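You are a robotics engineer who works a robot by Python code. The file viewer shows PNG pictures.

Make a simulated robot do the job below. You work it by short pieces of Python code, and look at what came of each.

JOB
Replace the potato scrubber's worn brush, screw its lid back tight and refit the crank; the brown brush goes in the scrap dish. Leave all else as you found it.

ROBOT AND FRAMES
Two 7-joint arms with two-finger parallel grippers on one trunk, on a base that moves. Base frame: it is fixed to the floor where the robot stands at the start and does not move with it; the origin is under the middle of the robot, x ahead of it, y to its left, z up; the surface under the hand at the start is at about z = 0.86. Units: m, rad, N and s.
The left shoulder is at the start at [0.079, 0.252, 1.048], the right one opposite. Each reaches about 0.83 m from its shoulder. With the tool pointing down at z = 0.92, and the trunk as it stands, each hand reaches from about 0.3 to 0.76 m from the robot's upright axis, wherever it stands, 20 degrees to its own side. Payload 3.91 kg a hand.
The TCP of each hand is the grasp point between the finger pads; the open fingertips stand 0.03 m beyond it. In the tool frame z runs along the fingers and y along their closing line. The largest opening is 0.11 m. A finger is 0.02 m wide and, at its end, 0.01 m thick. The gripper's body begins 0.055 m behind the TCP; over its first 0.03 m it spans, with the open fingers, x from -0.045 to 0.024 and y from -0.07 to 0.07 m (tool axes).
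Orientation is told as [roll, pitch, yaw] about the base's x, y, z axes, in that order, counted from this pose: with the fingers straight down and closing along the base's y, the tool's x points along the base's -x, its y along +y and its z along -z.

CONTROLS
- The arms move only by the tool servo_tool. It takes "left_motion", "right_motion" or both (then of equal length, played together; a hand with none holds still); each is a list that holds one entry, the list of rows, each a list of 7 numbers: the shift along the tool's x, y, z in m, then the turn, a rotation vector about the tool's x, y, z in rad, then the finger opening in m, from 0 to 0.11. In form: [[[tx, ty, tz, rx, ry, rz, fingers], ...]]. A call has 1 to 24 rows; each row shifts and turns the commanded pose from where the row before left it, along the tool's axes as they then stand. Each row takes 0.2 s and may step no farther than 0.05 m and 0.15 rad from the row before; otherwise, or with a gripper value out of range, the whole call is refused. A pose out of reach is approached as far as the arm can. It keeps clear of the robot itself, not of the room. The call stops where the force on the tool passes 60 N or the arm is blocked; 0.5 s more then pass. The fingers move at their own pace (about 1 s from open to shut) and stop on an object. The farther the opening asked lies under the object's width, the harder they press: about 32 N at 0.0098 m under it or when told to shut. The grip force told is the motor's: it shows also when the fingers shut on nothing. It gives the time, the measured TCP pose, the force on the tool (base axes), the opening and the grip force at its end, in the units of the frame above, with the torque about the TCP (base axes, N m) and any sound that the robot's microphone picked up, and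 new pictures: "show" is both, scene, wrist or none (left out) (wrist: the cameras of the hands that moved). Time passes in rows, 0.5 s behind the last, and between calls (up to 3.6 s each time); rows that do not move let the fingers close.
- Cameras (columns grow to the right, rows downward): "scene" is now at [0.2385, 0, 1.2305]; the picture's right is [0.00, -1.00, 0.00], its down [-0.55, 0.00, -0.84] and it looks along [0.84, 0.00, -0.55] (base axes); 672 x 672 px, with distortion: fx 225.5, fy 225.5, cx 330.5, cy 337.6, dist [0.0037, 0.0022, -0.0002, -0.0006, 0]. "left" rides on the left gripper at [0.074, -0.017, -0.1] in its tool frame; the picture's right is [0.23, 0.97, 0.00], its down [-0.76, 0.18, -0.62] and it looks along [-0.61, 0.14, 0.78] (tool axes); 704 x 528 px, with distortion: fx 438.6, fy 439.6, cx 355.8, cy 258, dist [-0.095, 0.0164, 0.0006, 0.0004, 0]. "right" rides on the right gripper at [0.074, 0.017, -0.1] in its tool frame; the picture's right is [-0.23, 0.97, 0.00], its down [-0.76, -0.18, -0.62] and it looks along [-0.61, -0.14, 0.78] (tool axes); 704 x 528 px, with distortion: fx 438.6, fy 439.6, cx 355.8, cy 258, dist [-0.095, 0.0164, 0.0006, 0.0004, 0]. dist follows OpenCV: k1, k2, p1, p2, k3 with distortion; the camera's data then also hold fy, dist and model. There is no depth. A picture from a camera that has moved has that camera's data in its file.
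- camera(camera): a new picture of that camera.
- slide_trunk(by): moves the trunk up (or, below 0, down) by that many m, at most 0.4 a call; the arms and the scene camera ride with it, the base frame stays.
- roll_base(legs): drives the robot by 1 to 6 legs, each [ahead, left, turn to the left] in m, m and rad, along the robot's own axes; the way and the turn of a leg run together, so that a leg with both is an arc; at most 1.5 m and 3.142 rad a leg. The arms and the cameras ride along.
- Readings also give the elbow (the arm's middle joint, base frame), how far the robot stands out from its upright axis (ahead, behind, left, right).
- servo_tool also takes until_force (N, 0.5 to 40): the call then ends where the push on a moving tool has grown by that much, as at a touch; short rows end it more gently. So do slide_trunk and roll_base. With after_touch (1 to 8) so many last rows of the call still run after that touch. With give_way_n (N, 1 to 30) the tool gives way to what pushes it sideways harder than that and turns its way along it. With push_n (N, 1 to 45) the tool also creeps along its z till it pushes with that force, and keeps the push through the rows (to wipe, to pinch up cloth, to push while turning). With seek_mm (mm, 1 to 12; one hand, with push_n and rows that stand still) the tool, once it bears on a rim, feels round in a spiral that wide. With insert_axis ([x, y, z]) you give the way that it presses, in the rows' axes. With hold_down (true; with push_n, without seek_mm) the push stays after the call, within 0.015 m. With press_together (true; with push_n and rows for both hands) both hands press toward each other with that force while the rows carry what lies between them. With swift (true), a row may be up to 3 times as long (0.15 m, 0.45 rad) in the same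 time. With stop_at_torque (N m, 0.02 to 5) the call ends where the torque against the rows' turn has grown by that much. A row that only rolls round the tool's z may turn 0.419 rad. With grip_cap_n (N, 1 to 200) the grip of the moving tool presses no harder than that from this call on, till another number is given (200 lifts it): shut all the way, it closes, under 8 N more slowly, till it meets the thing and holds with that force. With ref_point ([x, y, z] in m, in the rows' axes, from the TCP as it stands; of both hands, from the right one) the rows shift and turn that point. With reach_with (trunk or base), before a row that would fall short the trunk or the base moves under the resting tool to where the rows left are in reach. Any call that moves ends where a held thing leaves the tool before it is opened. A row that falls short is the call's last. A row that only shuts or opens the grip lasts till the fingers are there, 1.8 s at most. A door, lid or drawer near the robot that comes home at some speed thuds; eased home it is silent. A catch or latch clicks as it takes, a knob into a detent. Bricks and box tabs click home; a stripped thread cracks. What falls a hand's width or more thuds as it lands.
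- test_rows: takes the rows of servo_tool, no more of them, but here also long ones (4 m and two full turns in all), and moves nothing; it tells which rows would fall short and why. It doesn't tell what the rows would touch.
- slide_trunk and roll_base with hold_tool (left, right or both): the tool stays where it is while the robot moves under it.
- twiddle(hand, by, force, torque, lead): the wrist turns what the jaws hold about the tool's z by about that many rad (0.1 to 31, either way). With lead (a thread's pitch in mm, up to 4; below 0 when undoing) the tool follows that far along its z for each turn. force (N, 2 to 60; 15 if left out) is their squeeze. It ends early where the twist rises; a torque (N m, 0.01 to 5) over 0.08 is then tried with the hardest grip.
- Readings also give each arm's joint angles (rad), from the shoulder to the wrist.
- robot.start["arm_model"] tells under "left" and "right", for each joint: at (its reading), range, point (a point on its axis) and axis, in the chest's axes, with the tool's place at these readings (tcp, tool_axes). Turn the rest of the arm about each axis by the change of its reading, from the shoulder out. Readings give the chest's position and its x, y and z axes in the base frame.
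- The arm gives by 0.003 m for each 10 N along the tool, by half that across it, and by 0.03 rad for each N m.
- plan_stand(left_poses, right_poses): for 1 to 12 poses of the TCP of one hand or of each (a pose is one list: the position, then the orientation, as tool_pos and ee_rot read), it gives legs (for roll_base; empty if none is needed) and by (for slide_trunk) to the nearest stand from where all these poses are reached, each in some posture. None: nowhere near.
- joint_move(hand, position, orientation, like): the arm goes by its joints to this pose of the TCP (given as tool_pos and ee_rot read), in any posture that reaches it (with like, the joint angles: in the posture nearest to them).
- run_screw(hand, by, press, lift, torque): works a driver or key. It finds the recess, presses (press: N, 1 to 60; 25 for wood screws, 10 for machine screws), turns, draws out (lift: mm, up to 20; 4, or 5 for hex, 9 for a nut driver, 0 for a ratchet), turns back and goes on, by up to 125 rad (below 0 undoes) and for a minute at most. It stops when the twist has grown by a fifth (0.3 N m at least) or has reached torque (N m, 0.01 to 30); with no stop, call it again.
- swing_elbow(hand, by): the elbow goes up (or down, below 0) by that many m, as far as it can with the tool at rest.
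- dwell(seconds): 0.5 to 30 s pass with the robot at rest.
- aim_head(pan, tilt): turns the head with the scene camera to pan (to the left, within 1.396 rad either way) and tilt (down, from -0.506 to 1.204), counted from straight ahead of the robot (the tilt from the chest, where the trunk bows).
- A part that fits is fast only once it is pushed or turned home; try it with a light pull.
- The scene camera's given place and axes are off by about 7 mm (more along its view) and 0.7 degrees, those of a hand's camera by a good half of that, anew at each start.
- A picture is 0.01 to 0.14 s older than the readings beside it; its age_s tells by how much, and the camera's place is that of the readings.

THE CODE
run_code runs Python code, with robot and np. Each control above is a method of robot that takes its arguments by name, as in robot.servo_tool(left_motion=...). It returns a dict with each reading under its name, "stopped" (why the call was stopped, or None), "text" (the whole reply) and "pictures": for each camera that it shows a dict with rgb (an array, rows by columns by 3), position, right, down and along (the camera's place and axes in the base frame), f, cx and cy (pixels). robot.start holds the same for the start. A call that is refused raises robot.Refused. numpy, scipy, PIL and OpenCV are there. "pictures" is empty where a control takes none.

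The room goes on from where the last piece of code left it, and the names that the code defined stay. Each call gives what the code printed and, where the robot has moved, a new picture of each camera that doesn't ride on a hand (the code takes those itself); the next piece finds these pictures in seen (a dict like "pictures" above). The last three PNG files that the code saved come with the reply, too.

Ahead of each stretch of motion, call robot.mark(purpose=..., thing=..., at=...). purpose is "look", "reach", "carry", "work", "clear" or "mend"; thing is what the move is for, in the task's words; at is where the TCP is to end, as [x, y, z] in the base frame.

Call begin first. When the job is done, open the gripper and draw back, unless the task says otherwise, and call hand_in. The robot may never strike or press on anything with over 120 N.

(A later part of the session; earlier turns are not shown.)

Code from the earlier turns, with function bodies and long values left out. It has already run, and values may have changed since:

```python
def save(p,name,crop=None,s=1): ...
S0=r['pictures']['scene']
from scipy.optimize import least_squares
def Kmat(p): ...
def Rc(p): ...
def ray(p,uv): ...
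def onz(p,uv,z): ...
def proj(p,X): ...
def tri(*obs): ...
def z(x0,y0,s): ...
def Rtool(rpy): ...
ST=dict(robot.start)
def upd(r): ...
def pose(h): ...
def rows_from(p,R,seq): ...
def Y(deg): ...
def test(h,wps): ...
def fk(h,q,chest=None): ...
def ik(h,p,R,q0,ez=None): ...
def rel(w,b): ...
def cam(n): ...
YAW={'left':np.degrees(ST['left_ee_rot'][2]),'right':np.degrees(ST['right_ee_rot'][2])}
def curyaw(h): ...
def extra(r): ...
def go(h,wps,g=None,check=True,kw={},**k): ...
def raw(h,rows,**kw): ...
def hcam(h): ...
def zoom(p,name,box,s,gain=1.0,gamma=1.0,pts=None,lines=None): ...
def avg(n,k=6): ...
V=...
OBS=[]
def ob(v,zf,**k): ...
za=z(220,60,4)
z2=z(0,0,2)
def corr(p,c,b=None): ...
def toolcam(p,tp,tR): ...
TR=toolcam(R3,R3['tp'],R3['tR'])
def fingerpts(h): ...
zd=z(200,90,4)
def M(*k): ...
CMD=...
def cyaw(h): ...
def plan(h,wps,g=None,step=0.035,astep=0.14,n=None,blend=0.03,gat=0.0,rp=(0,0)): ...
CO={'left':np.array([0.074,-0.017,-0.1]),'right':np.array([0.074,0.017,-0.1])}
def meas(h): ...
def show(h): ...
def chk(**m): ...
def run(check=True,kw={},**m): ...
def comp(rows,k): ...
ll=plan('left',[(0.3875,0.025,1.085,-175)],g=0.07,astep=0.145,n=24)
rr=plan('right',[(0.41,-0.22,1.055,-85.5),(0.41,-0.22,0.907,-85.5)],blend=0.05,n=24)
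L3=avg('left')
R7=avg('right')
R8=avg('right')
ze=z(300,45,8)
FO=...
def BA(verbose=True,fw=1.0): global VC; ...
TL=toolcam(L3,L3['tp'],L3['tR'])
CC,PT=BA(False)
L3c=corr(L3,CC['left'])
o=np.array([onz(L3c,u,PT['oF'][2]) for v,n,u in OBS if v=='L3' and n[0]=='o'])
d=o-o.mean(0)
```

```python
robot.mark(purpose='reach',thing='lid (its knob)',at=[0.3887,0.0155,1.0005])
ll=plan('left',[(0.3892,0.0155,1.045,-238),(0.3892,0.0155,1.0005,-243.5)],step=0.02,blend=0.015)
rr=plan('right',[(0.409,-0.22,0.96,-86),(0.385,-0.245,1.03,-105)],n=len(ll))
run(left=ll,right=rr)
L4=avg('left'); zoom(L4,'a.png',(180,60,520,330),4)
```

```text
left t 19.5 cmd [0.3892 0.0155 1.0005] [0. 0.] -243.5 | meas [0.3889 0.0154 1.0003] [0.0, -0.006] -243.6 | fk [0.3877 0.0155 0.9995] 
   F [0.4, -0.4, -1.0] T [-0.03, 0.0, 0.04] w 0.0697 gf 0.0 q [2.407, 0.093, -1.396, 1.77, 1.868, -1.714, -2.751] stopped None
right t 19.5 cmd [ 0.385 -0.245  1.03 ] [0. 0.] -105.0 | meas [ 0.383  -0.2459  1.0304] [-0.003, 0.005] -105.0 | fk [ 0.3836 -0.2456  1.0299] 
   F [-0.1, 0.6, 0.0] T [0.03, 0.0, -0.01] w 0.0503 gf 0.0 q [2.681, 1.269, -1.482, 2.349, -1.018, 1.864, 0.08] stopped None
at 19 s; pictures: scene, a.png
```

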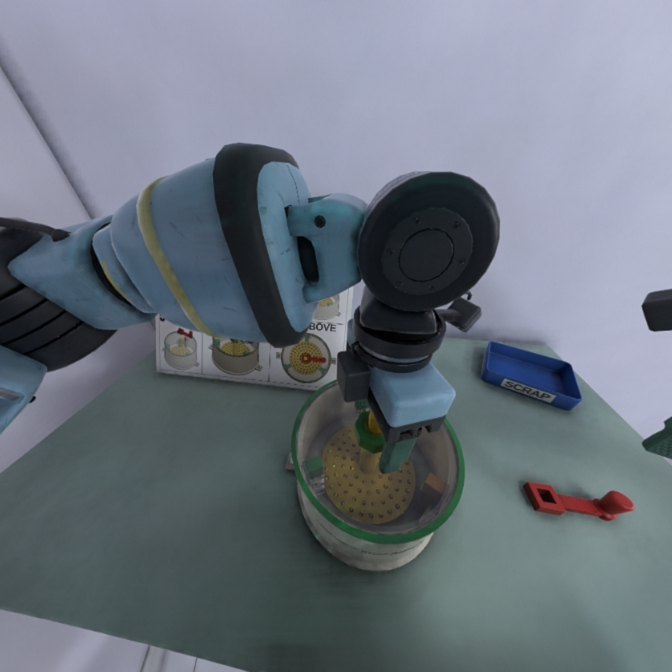

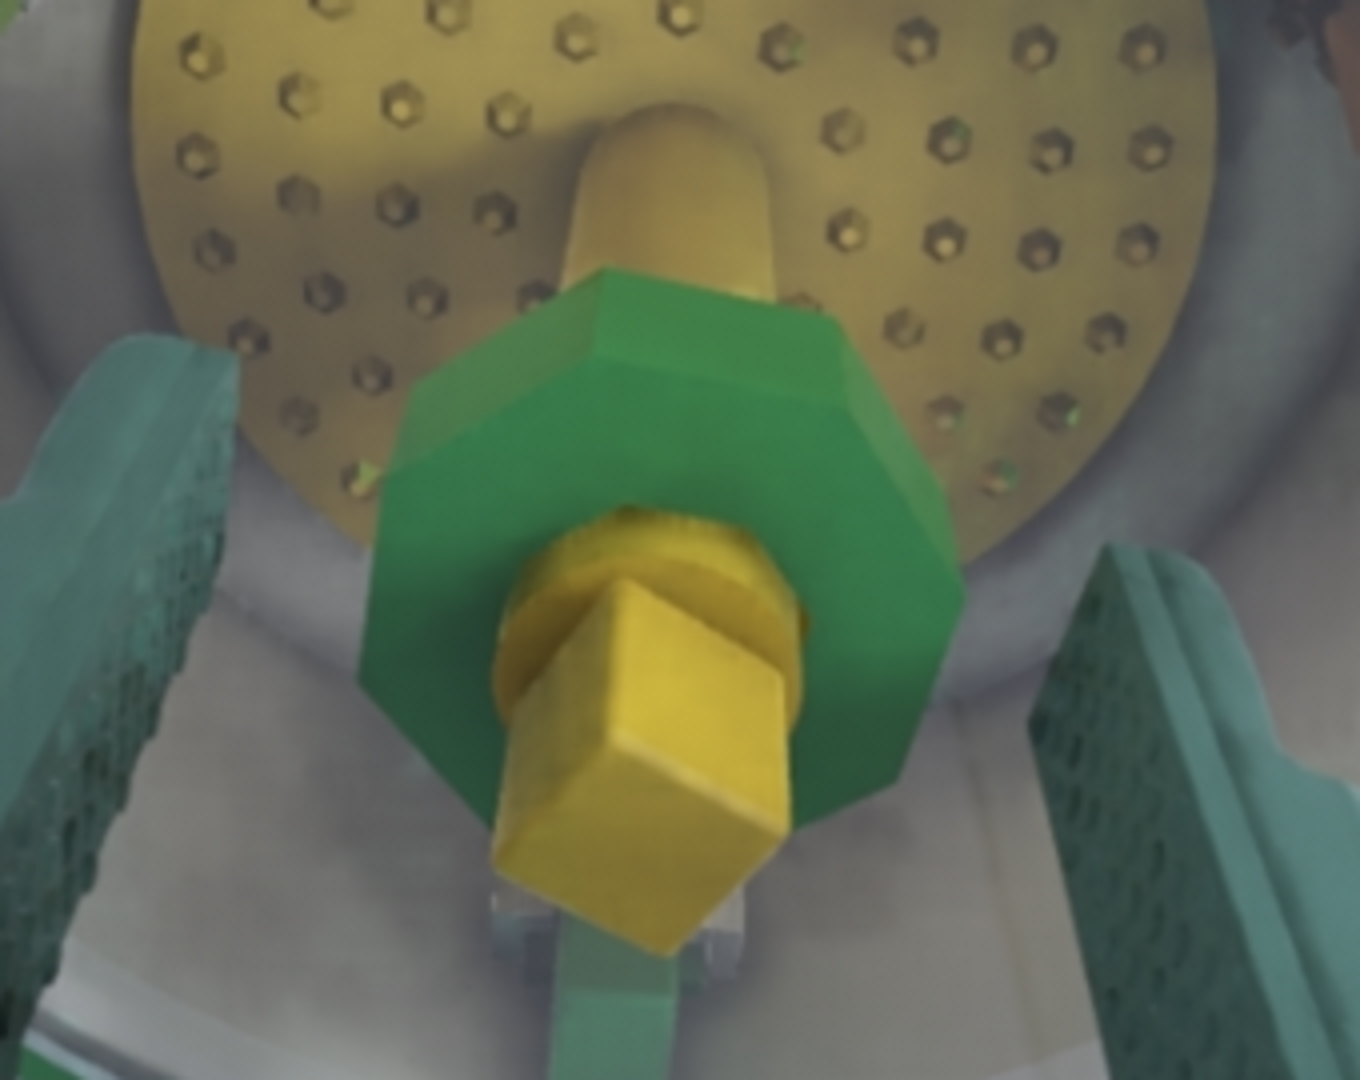

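```python
V['L4']=(L4,'left',1); zf=z(180,60,4)
ob('L4',zf,oFR=(594,355),oR=(846,404),oNR=(967,596),oN=(899,781),oFL=(357,682),oF=(387,475),sFR=(614,742),sNR=(788,838),sNL=(666,958),sFL=(492,868))
CC,PT=BA(False)
print(M('oF','oN'),M('oFL','oNR'),M('sFL','sFR','sNL','sNR'))
TLc=corr(TL,CC['left']);TRc=corr(TR,CC['right'])
uv=np.array([zf(*u) for u in [(594,355),(846,404),(967,596),(899,781),(357,682),(387,475)]]); k=np.array([-0.5,0.5,1.5,2.5,-2.5,-1.5])*np.pi/4
s=least_squares(lambda x:(proj(TLc,np.c_[x[0]+0.0241*np.cos(k+x[3]),x[1]+0.0241*np.sin(k+x[3]),np.full(6,x[2])])-uv).ravel(),[0,0,0.016,0]); print(s.x,s.fun)
print([onz(TLc,zf(*u),0.03) for u in [(240,352),(1107,543),(1028,722)]])
```

```text
[[-0.0015  0.0006 -0.0012 -0.0003 -0.0061 -0.005 ]
 [ 0.0032 -0.0008  0.0025  0.0034 -0.0002 -0.0026]
 [ 0.001  -0.0066 -0.0021  0.0021 -0.0033  0.0012]] [ 0.      0.      0.0009  0.0095  0.0297 -0.0012  0.0004 -0.0004]
[('R2', 'sFR', array([ 1.7, -0.2])), ('R2', 'gIR', array([-0.1,  1.7])), ('R3', 'sNR', array([ 0.1, -1.3])), ('R3', 'gIL', array([1. , 2.2]))]
[0.3884 0.0154 0.984 ] [0.3884 0.0155 0.9843] [0.3886 0.0161 1.0093]
[-0.0002 -0.0001  0.0166 -0.0075] [-0.1187 -0.7011  0.7059  0.6095 -0.0386 -0.3783 -0.4352 -0.1682  0.3124
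 -0.2454 -0.4675  0.8419]
[array([ 0.0098, -0.036 ,  0.03  ]), array([0.0092, 0.0362, 0.03  ]), array([-0.0099,  0.036 ,  0.03  ])]
at 19 s; pictures: none, as the robot has not moved
```

```python
run(left=[[0,0,0,0,0,0,0.0]],check=False)
L5=avg('left'); LID_grip=(CMD['left'][0].copy(),YAW['left'])
if 0.04<ST['left_gripper_width']<0.047:
    robot.mark(purpose='work',thing='lid (unscrew it)',at=[0.3887,0.0155,1.003])
    run(left=[[0,0,-0.00004,0,0,-0.08,0]]*2+[[0,0,-0.00007,0,0,-0.145,0]]*10,kw=dict(stop_at_torque=3.0))
L6=avg('left'); zoom(L5,'a.png',(180,60,520,330),2.5); zoom(L6,'b.png',(0,0,704,400),1.6)
```

```text
> left_mean force: [-0.2, -0.04, -0.12]
   > right_mean force: [0.45, 0.22, -0.08]
left t 20.5 cmd [0.3892 0.0155 1.0005] [0. 0.] -243.5 | meas [0.389  0.0155 1.0003] [0.0, -0.006] -243.6 | fk [0.3882 0.0155 0.9997] 
   F [0.3, 0.5, -0.7] T [0.0, 0.04, -0.03] w 0.0439 gf 31.2 q [2.407, 0.093, -1.396, 1.768, 1.868, -1.714, -2.751] stopped None
left t 23.3 cmd [0.3892 0.0155 1.0013] [0. 0.] -151.3 | meas [0.3876 0.015  1.0007] [0.0, -0.004] -151.3 | fk [0.388  0.0156 1.0007] 
   F [-0.4, 0.0, -2.7] T [0.01, -0.06, -0.04] w 0.0439 gf 32.4 q [2.564, 0.112, -1.548, 1.768, 1.995, -1.555, -1.201] stopped None
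at 23 s; pictures: scene, a.png, b.png
```

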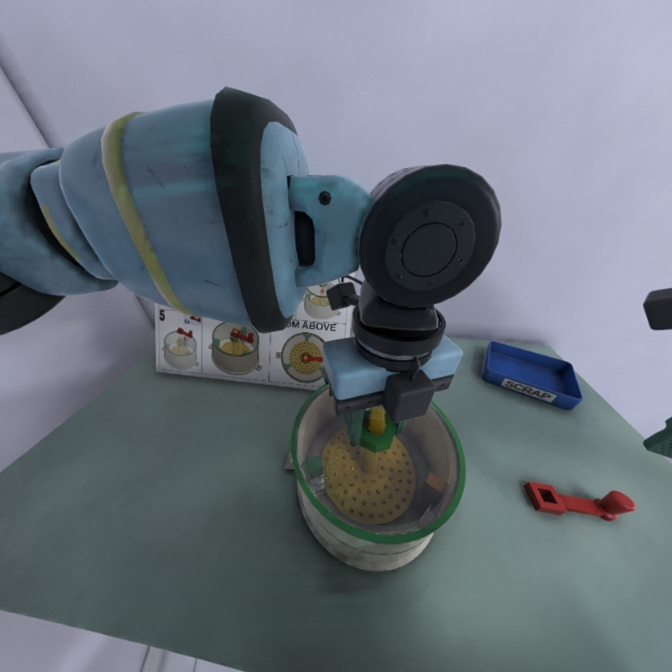

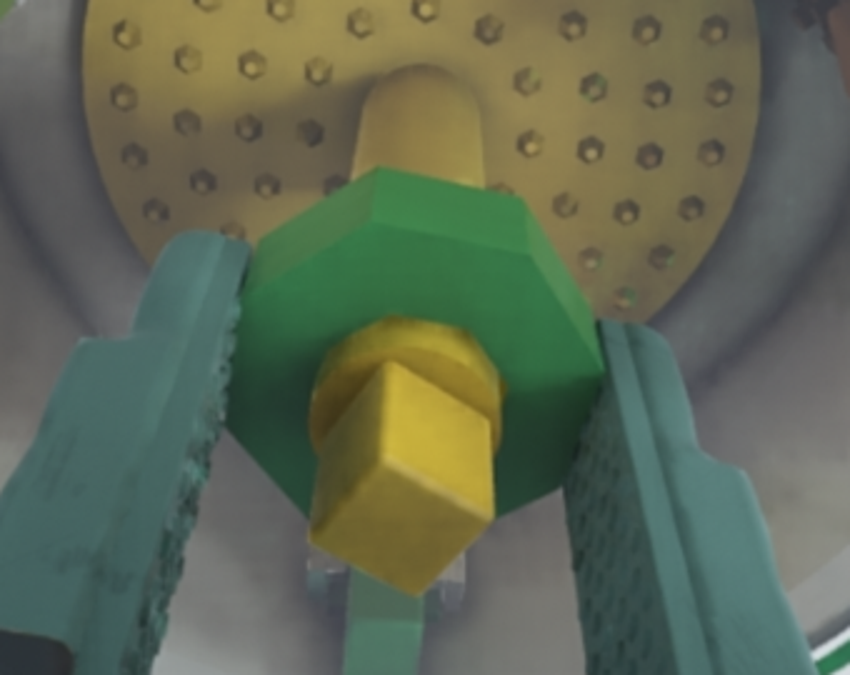

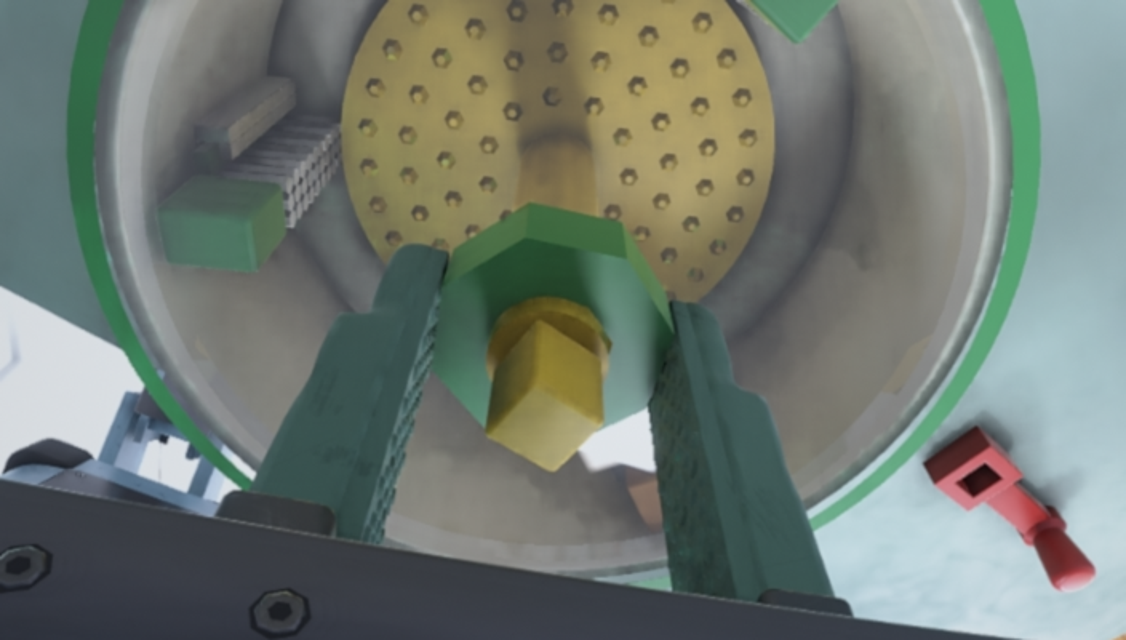

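```python
r=run(left=[[0,0,-0.00007,0,0,-0.149,0]]*24,kw=dict(stop_at_torque=1.5))
print([l for l in r['text'].split('\n') if 'allow' in l])
L7=avg('left'); zoom(L7,'b.png',(0,0,704,400),1.6)
```

```text
left t 28.4 cmd [0.3892 0.0155 1.003 ] [0. 0.] 53.6 | meas [0.3887 0.016  1.003 ] [-0.002, -0.003] 53.9 | fk [0.3881 0.0153 1.0024] 
   F [-0.7, 0.1, -1.9] T [0.01, -0.02, -0.05] w 0.0439 gf 31.9 q [2.69, 0.105, -1.669, 1.768, 2.094, -1.443, 2.323] stopped None
["left joints allow a turn about the tool's z of: [5.411, -0.873]"]
at 28 s; pictures: scene, b.png
```

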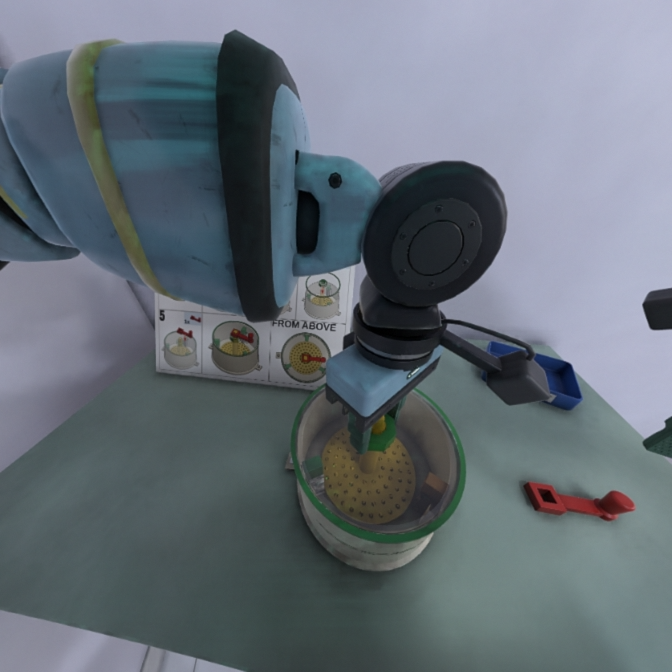

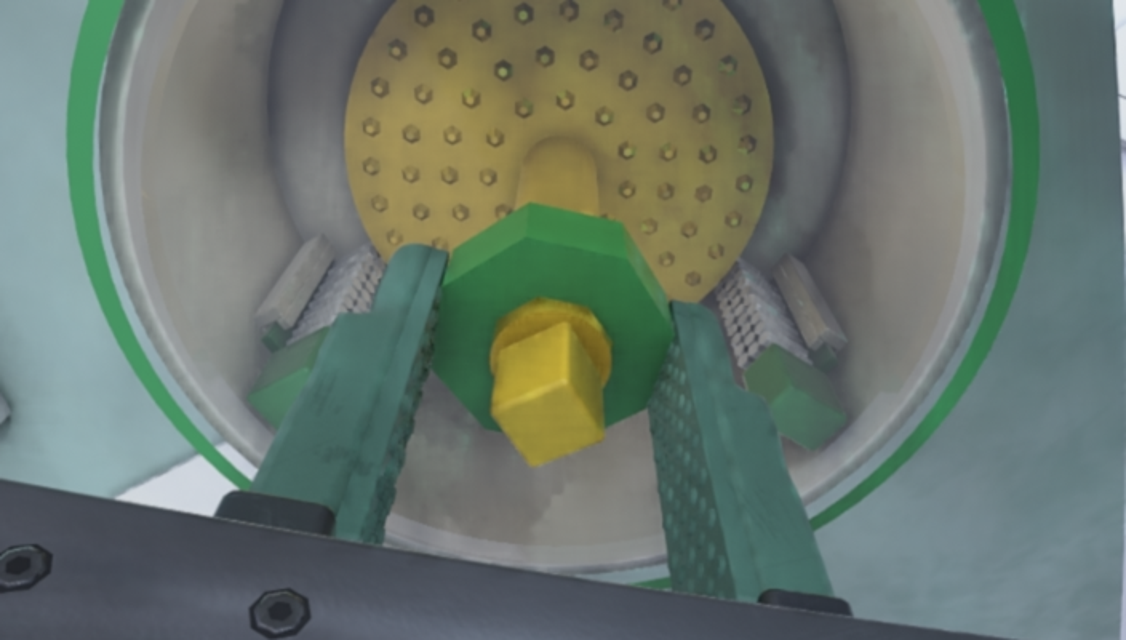

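```python
run(left=[[0,0,-0.00007,0,0,-0.145,0]]*4)
LID_free=(CMD['left'][0].copy(),YAW['left'])
r=run(left=[[0,0,-0.002,0,0,0,0]]*4+[[0,0,-0.005,0,0,0,0]]*3,kw=dict(until_force=7))
L8=avg('left'); zoom(L8,'b.png',(0,0,704,400),1.6)
```

```text
left t 29.5 cmd [0.3892 0.0155 1.0032] [0. 0.] 86.9 | meas [0.3879 0.0163 1.003 ] [0.001, -0.003] 87.1 | fk [0.3881 0.0154 1.0028] 
   F [0.9, -0.2, 0.3] T [0.08, -0.04, -0.04] w 0.0439 gf 31.9 q [2.758, 0.096, -1.737, 1.766, 2.157, -1.382, 2.864] stopped None
   > stopped in row 3 (left hand): the force on the tool changed by as much as was asked; the commanded pose now lies on the row's line, as far along as the tool got
  (resync left )
left t 30.6 cmd [0.3878 0.0163 1.003 ] [ 0.001 -0.003] 87.0 | meas [0.3878 0.0163 1.003 ] [0.001, -0.003] 87.0 | fk [0.388  0.0149 1.0033] 
   F [0.1, 0.0, -0.3] T [0.12, 0.12, -0.02] w 0.0439 gf 32.0 q [2.756, 0.096, -1.733, 1.766, 2.155, -1.384, 2.862] stopped stopped in row 3 (left hand): the force on the tool changed by as much as was asked; the commanded pose now lies on the row's line, as far along as the tool got
at 31 s; pictures: scene, b.png
```

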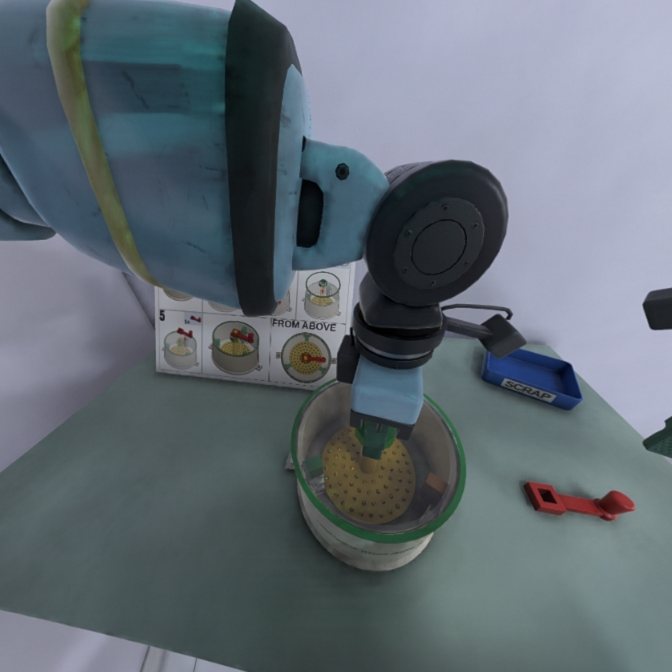

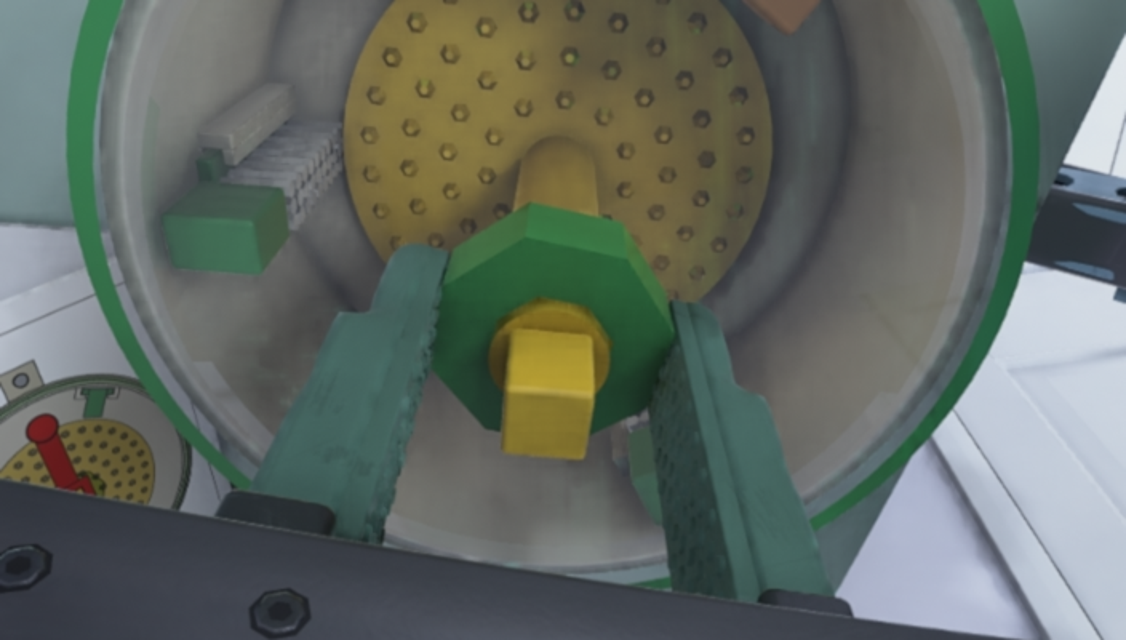

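```python
CMD['left']=[np.array([0.3892,0.0155,1.0035]),Y(86.9)]
run(left=[[0,0,0,0,0,0,0.06]]+[[0,0,0,0,0,np.pi/8,0.06]]*8+[[0,0,0,0,0,0,0.06],[0,0,0,0,0,0,0.0]])
run(left=[[0,0,-0.00025,0,0,-np.pi/22,0]]*11)
L9=avg('left'); zoom(L9,'b.png',(0,0,704,400),1.6)
```

```text
> left_mean force: [1.3, 0.0, 0.01]
   > right_mean force: [0.08, -0.02, 0.18]
left t 34.1 cmd [0.3892 0.0155 1.0035] [0. 0.] -93.1 | meas [0.389  0.0162 1.0026] [-0.001, -0.001] -93.1 | fk [0.3872 0.0162 1.0047] 
   F [2.7, 0.5, 0.5] T [0.0, 0.06, 0.01] w 0.0439 gf 31.9 q [2.388, 0.094, -1.368, 1.772, 1.854, -1.735, -0.117] stopped None
left t 36.7 cmd [0.3892 0.0155 1.0063] [0. 0.] -3.1 | meas [0.3871 0.0145 1.0035] [0.0, 0.0] -3.2 | fk [0.3875 0.0158 1.0048] 
   F [-0.7, 0.0, -3.3] T [0.05, -0.01, -0.05] w 0.0439 gf 32.0 q [2.543, 0.112, -1.518, 1.772, 1.972, -1.585, 1.401] stopped None
at 37 s; pictures: scene, b.png
```

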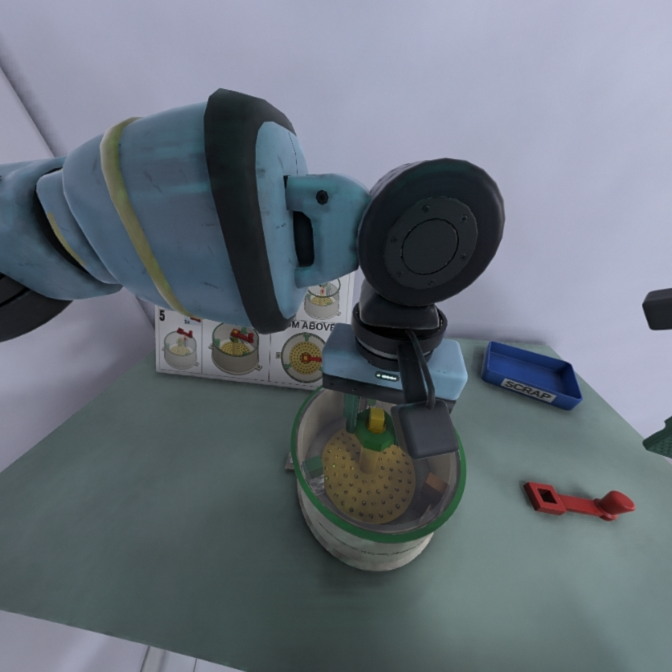

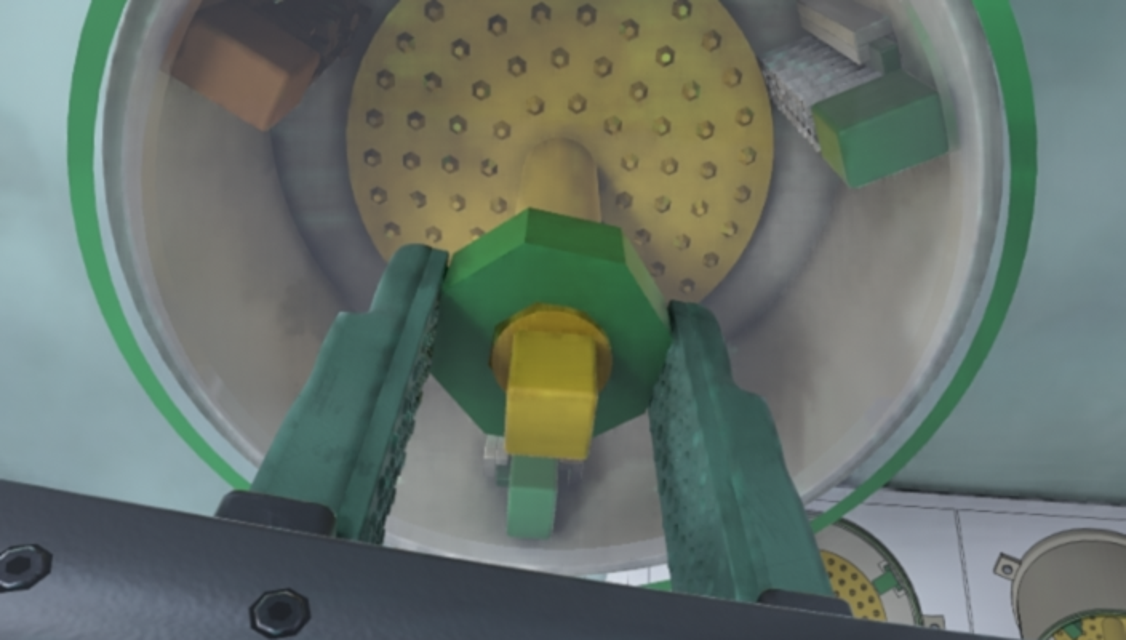

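```python
run(left=[[0,0,-0.00012,0,0,-np.pi/22,0]]*11)
LID_free=(CMD['left'][0].copy(),YAW['left'])
r=run(left=[[0,0,-0.002,0,0,0,0]]*3+[[0,0,-0.005,0,0,0,0]]*3,kw=dict(until_force=6))
L10=avg('left'); zoom(L10,'b.png',(0,0,704,400),1.6)
```

```text
left t 39.4 cmd [0.3892 0.0155 1.0076] [0. 0.] 86.9 | meas [0.3883 0.0157 1.0055] [-0.005, 0.003] 87.1 | fk [0.3879 0.015  1.0071] 
   F [0.7, -1.3, 0.0] T [0.03, 0.05, -0.01] w 0.0439 gf 31.9 q [2.754, 0.103, -1.721, 1.77, 2.149, -1.389, 2.871] stopped None
left t 41.0 cmd [0.3892 0.0155 1.0286] [0. 0.] 86.9 | meas [0.3888 0.0154 1.0279] [0.001, 0.001] 87.1 | fk [0.3881 0.0158 1.0284] 
   F [0.4, -0.1, -2.3] T [0.03, -0.04, -0.01] w 0.0439 gf 31.2 q [2.773, 0.105, -1.691, 1.731, 2.182, -1.442, 2.847] stopped None
at 41 s; pictures: scene, b.png
```

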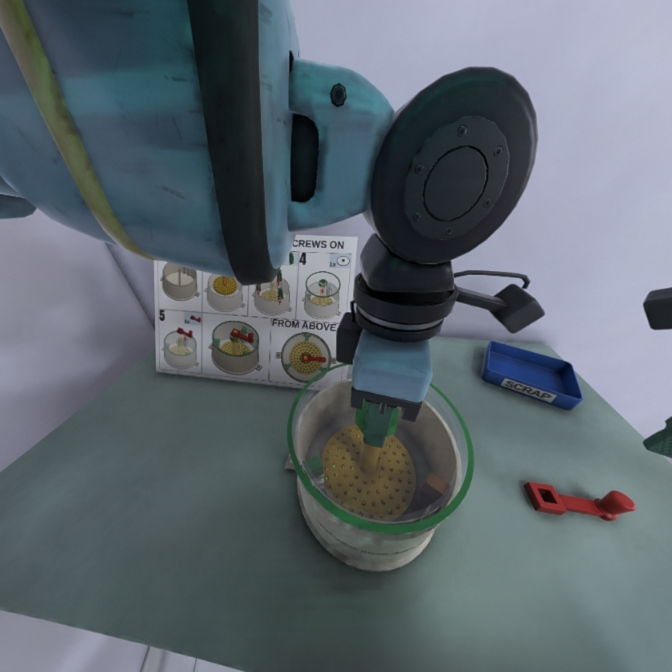

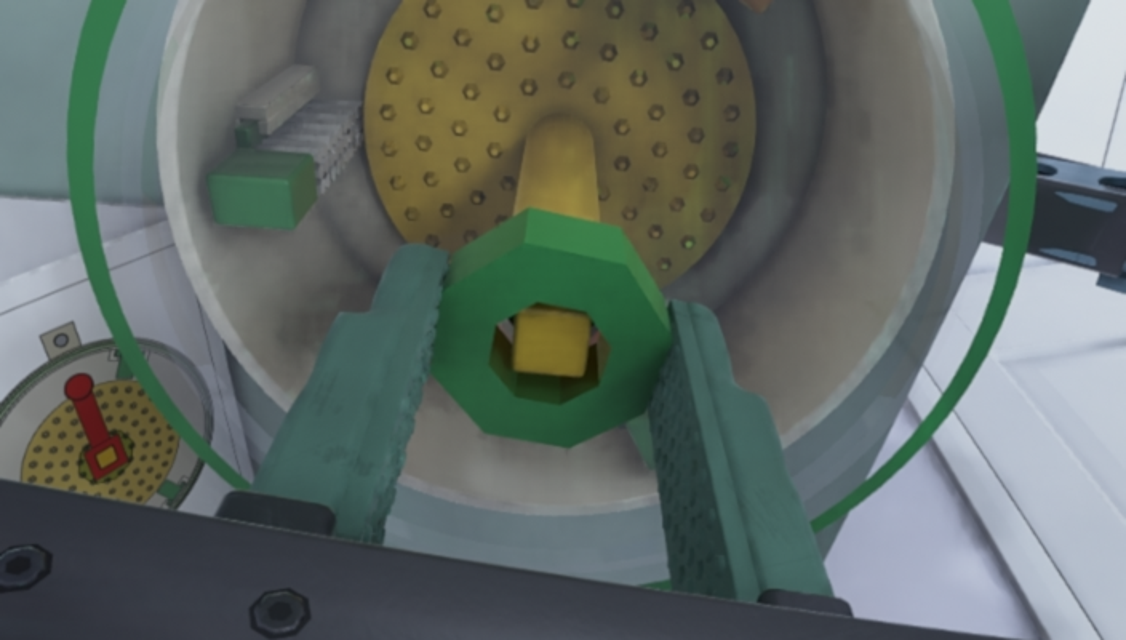

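```python
print(onz(S0,(65,427),0.86),onz(S0,(294,413),0.86),M('wIF','wIN','wOF','wON'))
robot.mark(purpose='carry',thing='lid (hold it aside)',at=[0.37,0.26,1.075])
ll=plan('left',[(0.3892,0.0155,1.083,86.9),(0.37,0.26,1.075,86.9)],blend=0.018,step=0.025)
r2=plan('right',[(0.357,-0.051,1.03,-115.5)],g=0.03,step=0.03)
k=max(0,len(ll)-len(r2)+2); rr=[[0,0,0,0,0,0,0.05]]*k+r2
print(len(ll),len(rr))
run(left=ll,right=rr)
R9=avg('right'); S9=avg('scene'); save(R9,'r.png',s=2)
```

```text
[0.5006 0.4913 0.86  ] [0.5301 0.0723 0.86  ] [ 0.3549 -0.0544  0.9564]
13 15
left t 44.5 cmd [0.37  0.26  1.075] [0. 0.] 86.9 | meas [0.3664 0.2589 1.0761] [0.001, 0.001] 87.1 | fk [0.3673 0.2592 1.0753] 
   F [-0.3, -0.1, -2.3] T [0.01, 0.03, -0.01] w 0.0439 gf 32.2 q [2.765, 0.784, -1.621, 1.965, 2.126, -1.752, 2.522] stopped None
right t 44.5 cmd [ 0.357 -0.051  1.03 ] [0. 0.] -115.5 | meas [ 0.3538 -0.0521  1.0305] [-0.003, 0.001] -115.1 | fk [ 0.3559 -0.0529  1.0311] 
   F [-0.5, -0.4, -0.1] T [0.02, -0.02, 0.01] w 0.0305 gf 0.1 q [2.653, 0.604, -1.477, 2.206, -1.009, 1.62, 0.724] stopped None
at 44 s; pictures: scene, r.png
```

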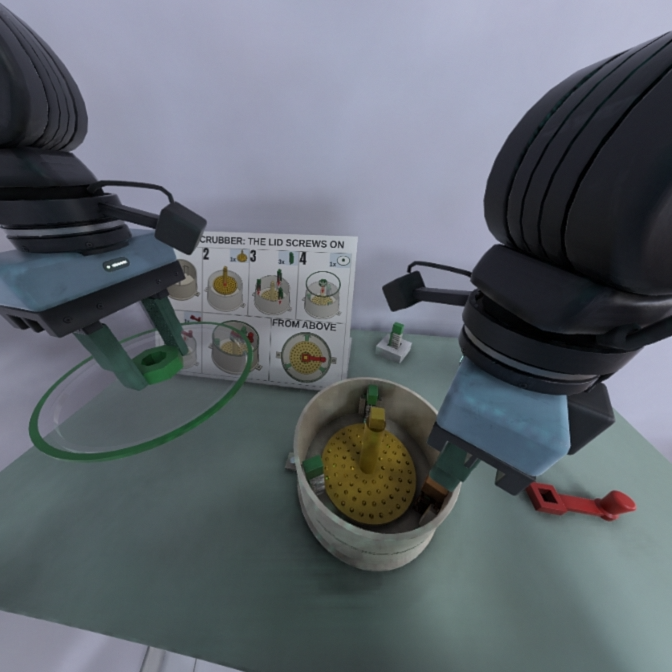

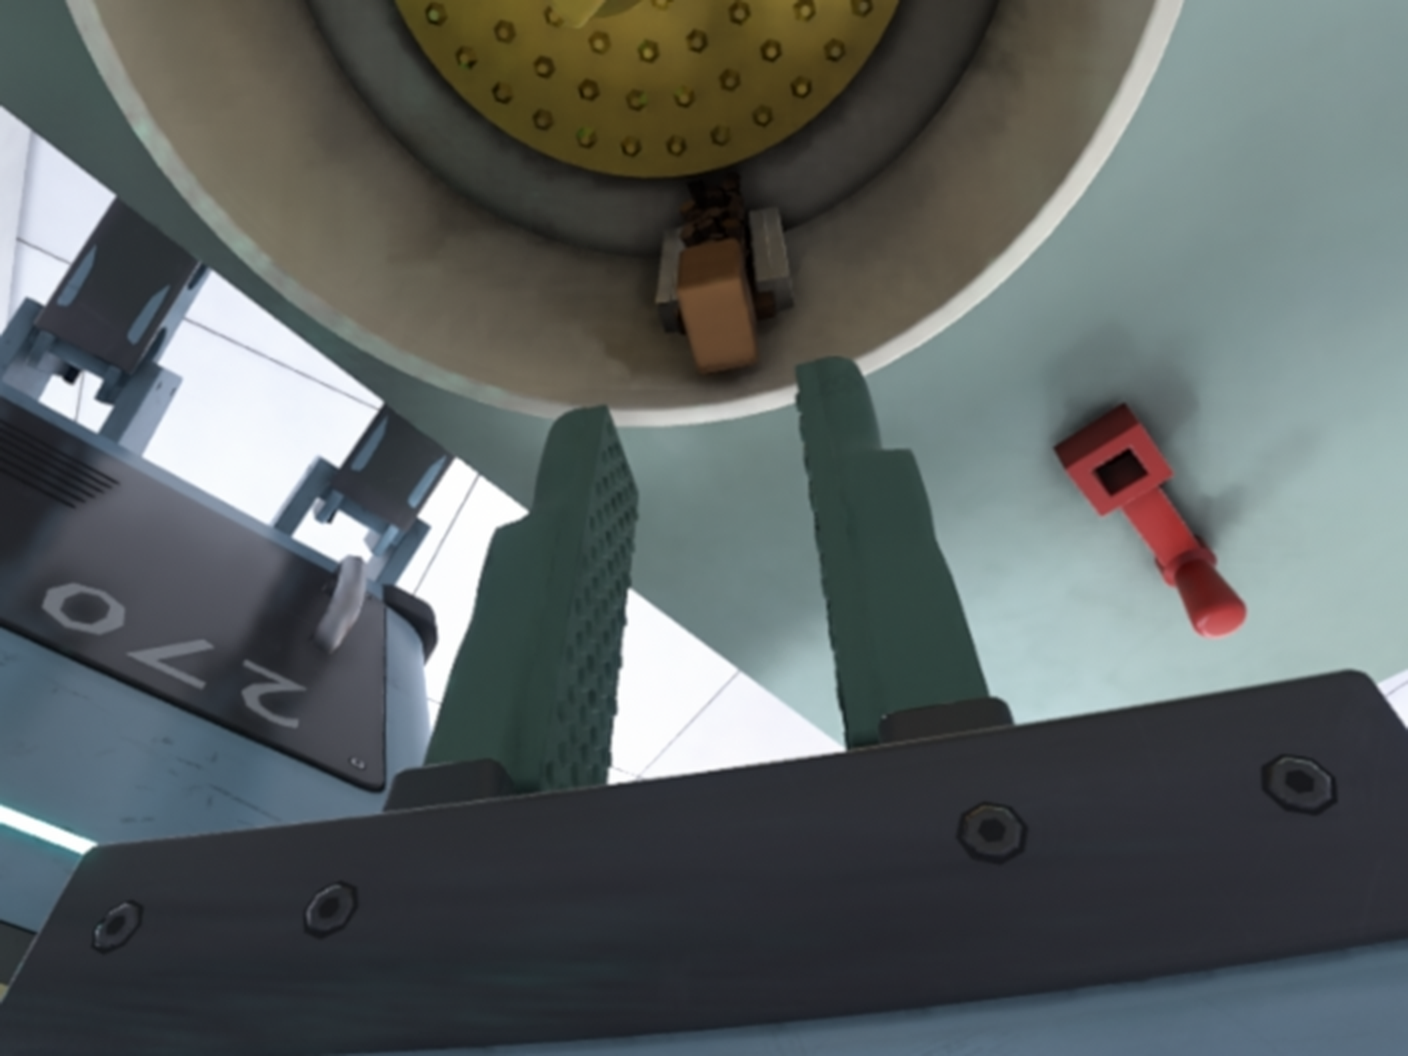

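```python
zoom(R9,'a.png',(305,75,425,225),8,gamma=0.6)
zoom(L10,'b.png',(80,20,250,160),8,gamma=0.8)
zoom(L9,'c.png',(60,0,250,110),7,gamma=0.7)
```

```text
at 44 s; pictures: a.png, b.png, c.png
```

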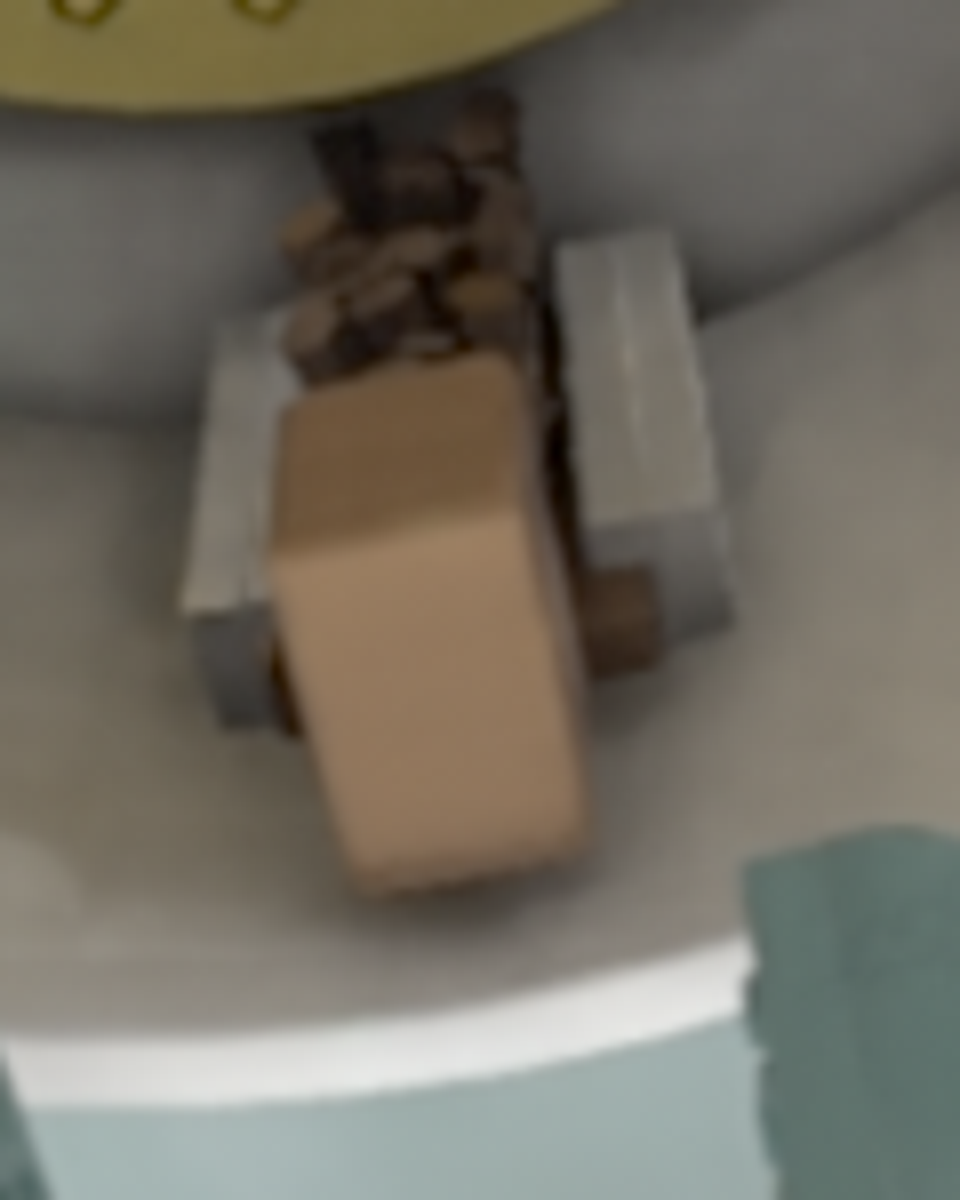

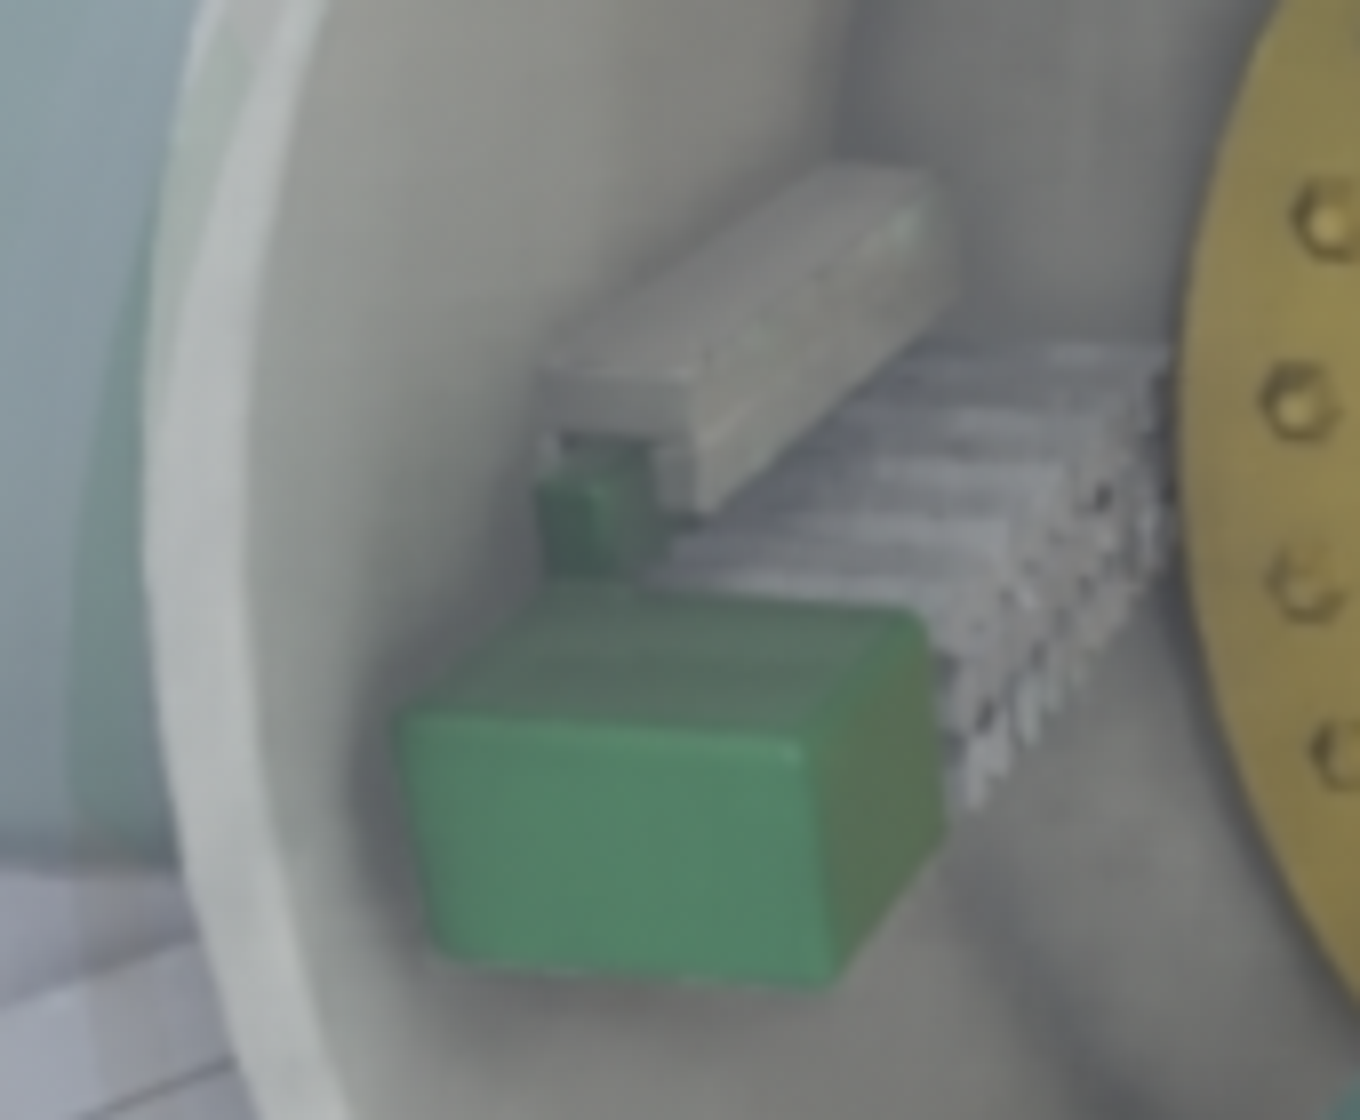

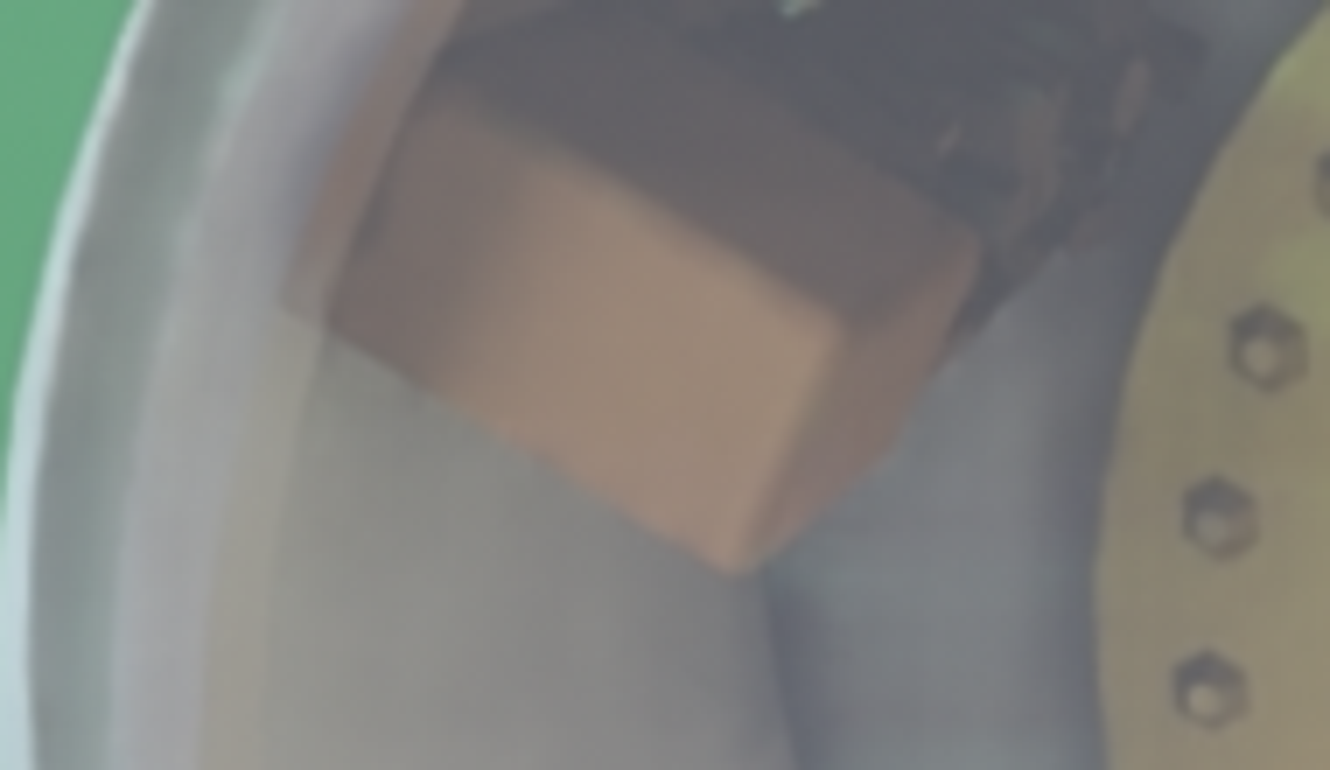

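```python
V['R9']=(R9,'right',1);V['L9']=(L9,'left',1);V['L10']=(L10,'left',1)
zg=z(305,75,8);zh=z(80,20,8);zi=z(60,0,7)
ob('R9',zg,wIN=(270,560),wIF=(520,510),wOF=(592,850),wON=(362,900),vIN=(282,402),vIF=(512,348),rF=(716,508),rFi=(586,531),rN=(186,615),rFb=(668,229),rNb=(220,324))
ob('L9',zi,wIN=(845,320),wIF=(738,581),wOF=(277,303),vIN=(982,233))
ob('L10',zh,gOR=(397,712),gIR=(802,742),gIL=(833,992),gOL=(436,958))
ob('R4',zd,rN=(341,694)); ob('R3',za,rN=(338,613),rF=(535,650),vIN=(411,573),vIF=(491,582))
FO+=[('right',(1,-1),0.0305+0.0024,z2(607,404)),('right',(-1,-1),0.0305+0.0024,z2(639,490)),('right',(1,1),0.0305+0.0024,zg(745,864))]
CC,PT=BA(False); TLc=corr(TL,CC['left']);TRc=corr(TR,CC['right'])
C0=M('oF','oN','oFL','oNR')
for k in ('wIN','wIF','wOF','wON','vIN','vIF','rF','rN','gOR','gIR','gIL','gOL'):
    d=PT[k]-C0; print(k,PT[k],round(np.hypot(*d[:2]),4),round(np.degrees(np.arctan2(d[1],d[0])),1))
W0=M('wIN','wIF','wOF','wON'); print(C0,W0)
rim_in=[z2(*u) for u in [(88,0),(157,130),(340,315),(620,410),(1000,254),(1163,0)]]
rim_out=[z2(*u) for u in [(66,0),(135,133),(330,328),(620,427),(1010,272),(1185,0)]]
for zz in (0.960,0.964,0.968):
    print(zz,[round(np.hypot(*(onz(VC['R9'],u,zz)-C0)[:2]),4) for u in rim_in+rim_out])
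print([ (onz(VC['R9'],zg(*u),W0[2])) for u in [(270,560),(520,510),(592,850),(362,900)]])
print(VC['R9']['position']-corr(R9,CC['right'])['position'])
```

```text
[[-0.002  -0.0002 -0.0024 -0.0019 -0.0048 -0.0064]
 [ 0.003  -0.001   0.0027  0.0022  0.0015 -0.0025]
 [ 0.0013 -0.0068 -0.0024  0.0007 -0.0055  0.0013]] [-0.0002 -0.0001  0.0005  0.0095  0.0298 -0.0011  0.0004 -0.0004]
[('S2', 'wOF', array([0.6, 1.6])), ('R2', 'sFR', array([ 1.8, -0.2])), ('R2', 'gIR', array([0.3, 1.5])), ('R3', 'sNR', array([ 0.2, -1.4])), ('R3', 'gIL', array([1.5, 2.2])), ('R4', 'rN', array([-1.9, -0.1])), ('R9', 'wON', array([-0.2, -1.8])), ('L9', 'wOF', array([5. , 0.3])), ('right', (-1, -1), array([1.4, 0.4]))]
wIN [ 0.3526 -0.043   0.9566] 0.0683 -121.6
wIF [ 0.3647 -0.0486  0.9565] 0.068 -110.4
wOF [ 0.3557 -0.0679  0.9547] 0.0893 -111.5
wON [ 0.3446 -0.0605  0.9569] 0.0874 -120.0
vIN [ 0.3529 -0.0427  0.9359] 0.0679 -121.5
vIF [ 0.3645 -0.0488  0.9335] 0.0682 -110.4
rF [ 0.3676 -0.0648  0.9308] 0.0826 -104.5
rN [ 0.3388 -0.0502  0.9317] 0.082 -127.1
gOR [0.4775 0.0153 0.955 ] 0.0892 0.1
gIR [0.4569 0.0137 0.9552] 0.0685 -1.3
gIL [0.4553 0.0268 0.9559] 0.068 9.8
gOL [0.4767 0.0284 0.9557] 0.0893 8.5
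[0.3883 0.0152 0.9839] [ 0.3544 -0.055   0.9562]
0.96 [np.float64(0.095), np.float64(0.0951), np.float64(0.0948), np.float64(0.0948), np.float64(0.0931), np.float64(0.094), np.float64(0.0991), np.float64(0.0996), np.float64(0.099), np.float64(0.0993), np.float64(0.0976), np.float64(0.0979)]
0.964 [np.float64(0.0923), np.float64(0.0923), np.float64(0.0921), np.float64(0.0923), np.float64(0.0911), np.float64(0.0921), np.float64(0.0963), np.float64(0.0967), np.float64(0.0962), np.float64(0.0967), np.float64(0.0955), np.float64(0.0959)]
0.968 [np.float64(0.0896), np.float64(0.0896), np.float64(0.0895), np.float64(0.0898), np.float64(0.089), np.float64(0.0902), np.float64(0.0936), np.float64(0.0939), np.float64(0.0935), np.float64(0.0941), np.float64(0.0933), np.float64(0.0939)]
[array([ 0.3527, -0.0429,  0.9562]), array([ 0.3646, -0.0488,  0.9562]), array([ 0.3557, -0.067 ,  0.9562]), array([ 0.3438, -0.0616,  0.9562])]
[ 0.0001  0.0001 -0.0004]
at 44 s; pictures: none, as the robot has not moved
```

```python
robot.mark(purpose='reach',thing='brown (worn) brush',at=[0.3567,-0.0501,0.9675])
rr=plan('right',[(0.3578,-0.0497,1.0,-115.8),(0.3578,-0.0497,0.968,-115.8)],g=0.026,step=0.015,blend=0.005)
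run(right=rr,kw=dict(until_force=8))
R10=avg('right'); zoom(R10,'a.png',(260,110,460,330),5,gamma=0.7)
```

```text
right t 47.3 cmd [ 0.3578 -0.0497  0.968 ] [0. 0.] -115.8 | meas [ 0.356  -0.0515  0.9693] [-0.004, -0.002] -115.6 | fk [ 0.3566 -0.0515  0.9695] 
   F [-0.2, 0.0, -0.4] T [-0.01, -0.01, 0.03] w 0.0261 gf 0.0 q [2.545, 0.606, -1.557, 2.299, -1.166, 1.532, 0.782] stopped None
at 47 s; pictures: scene, a.png
```

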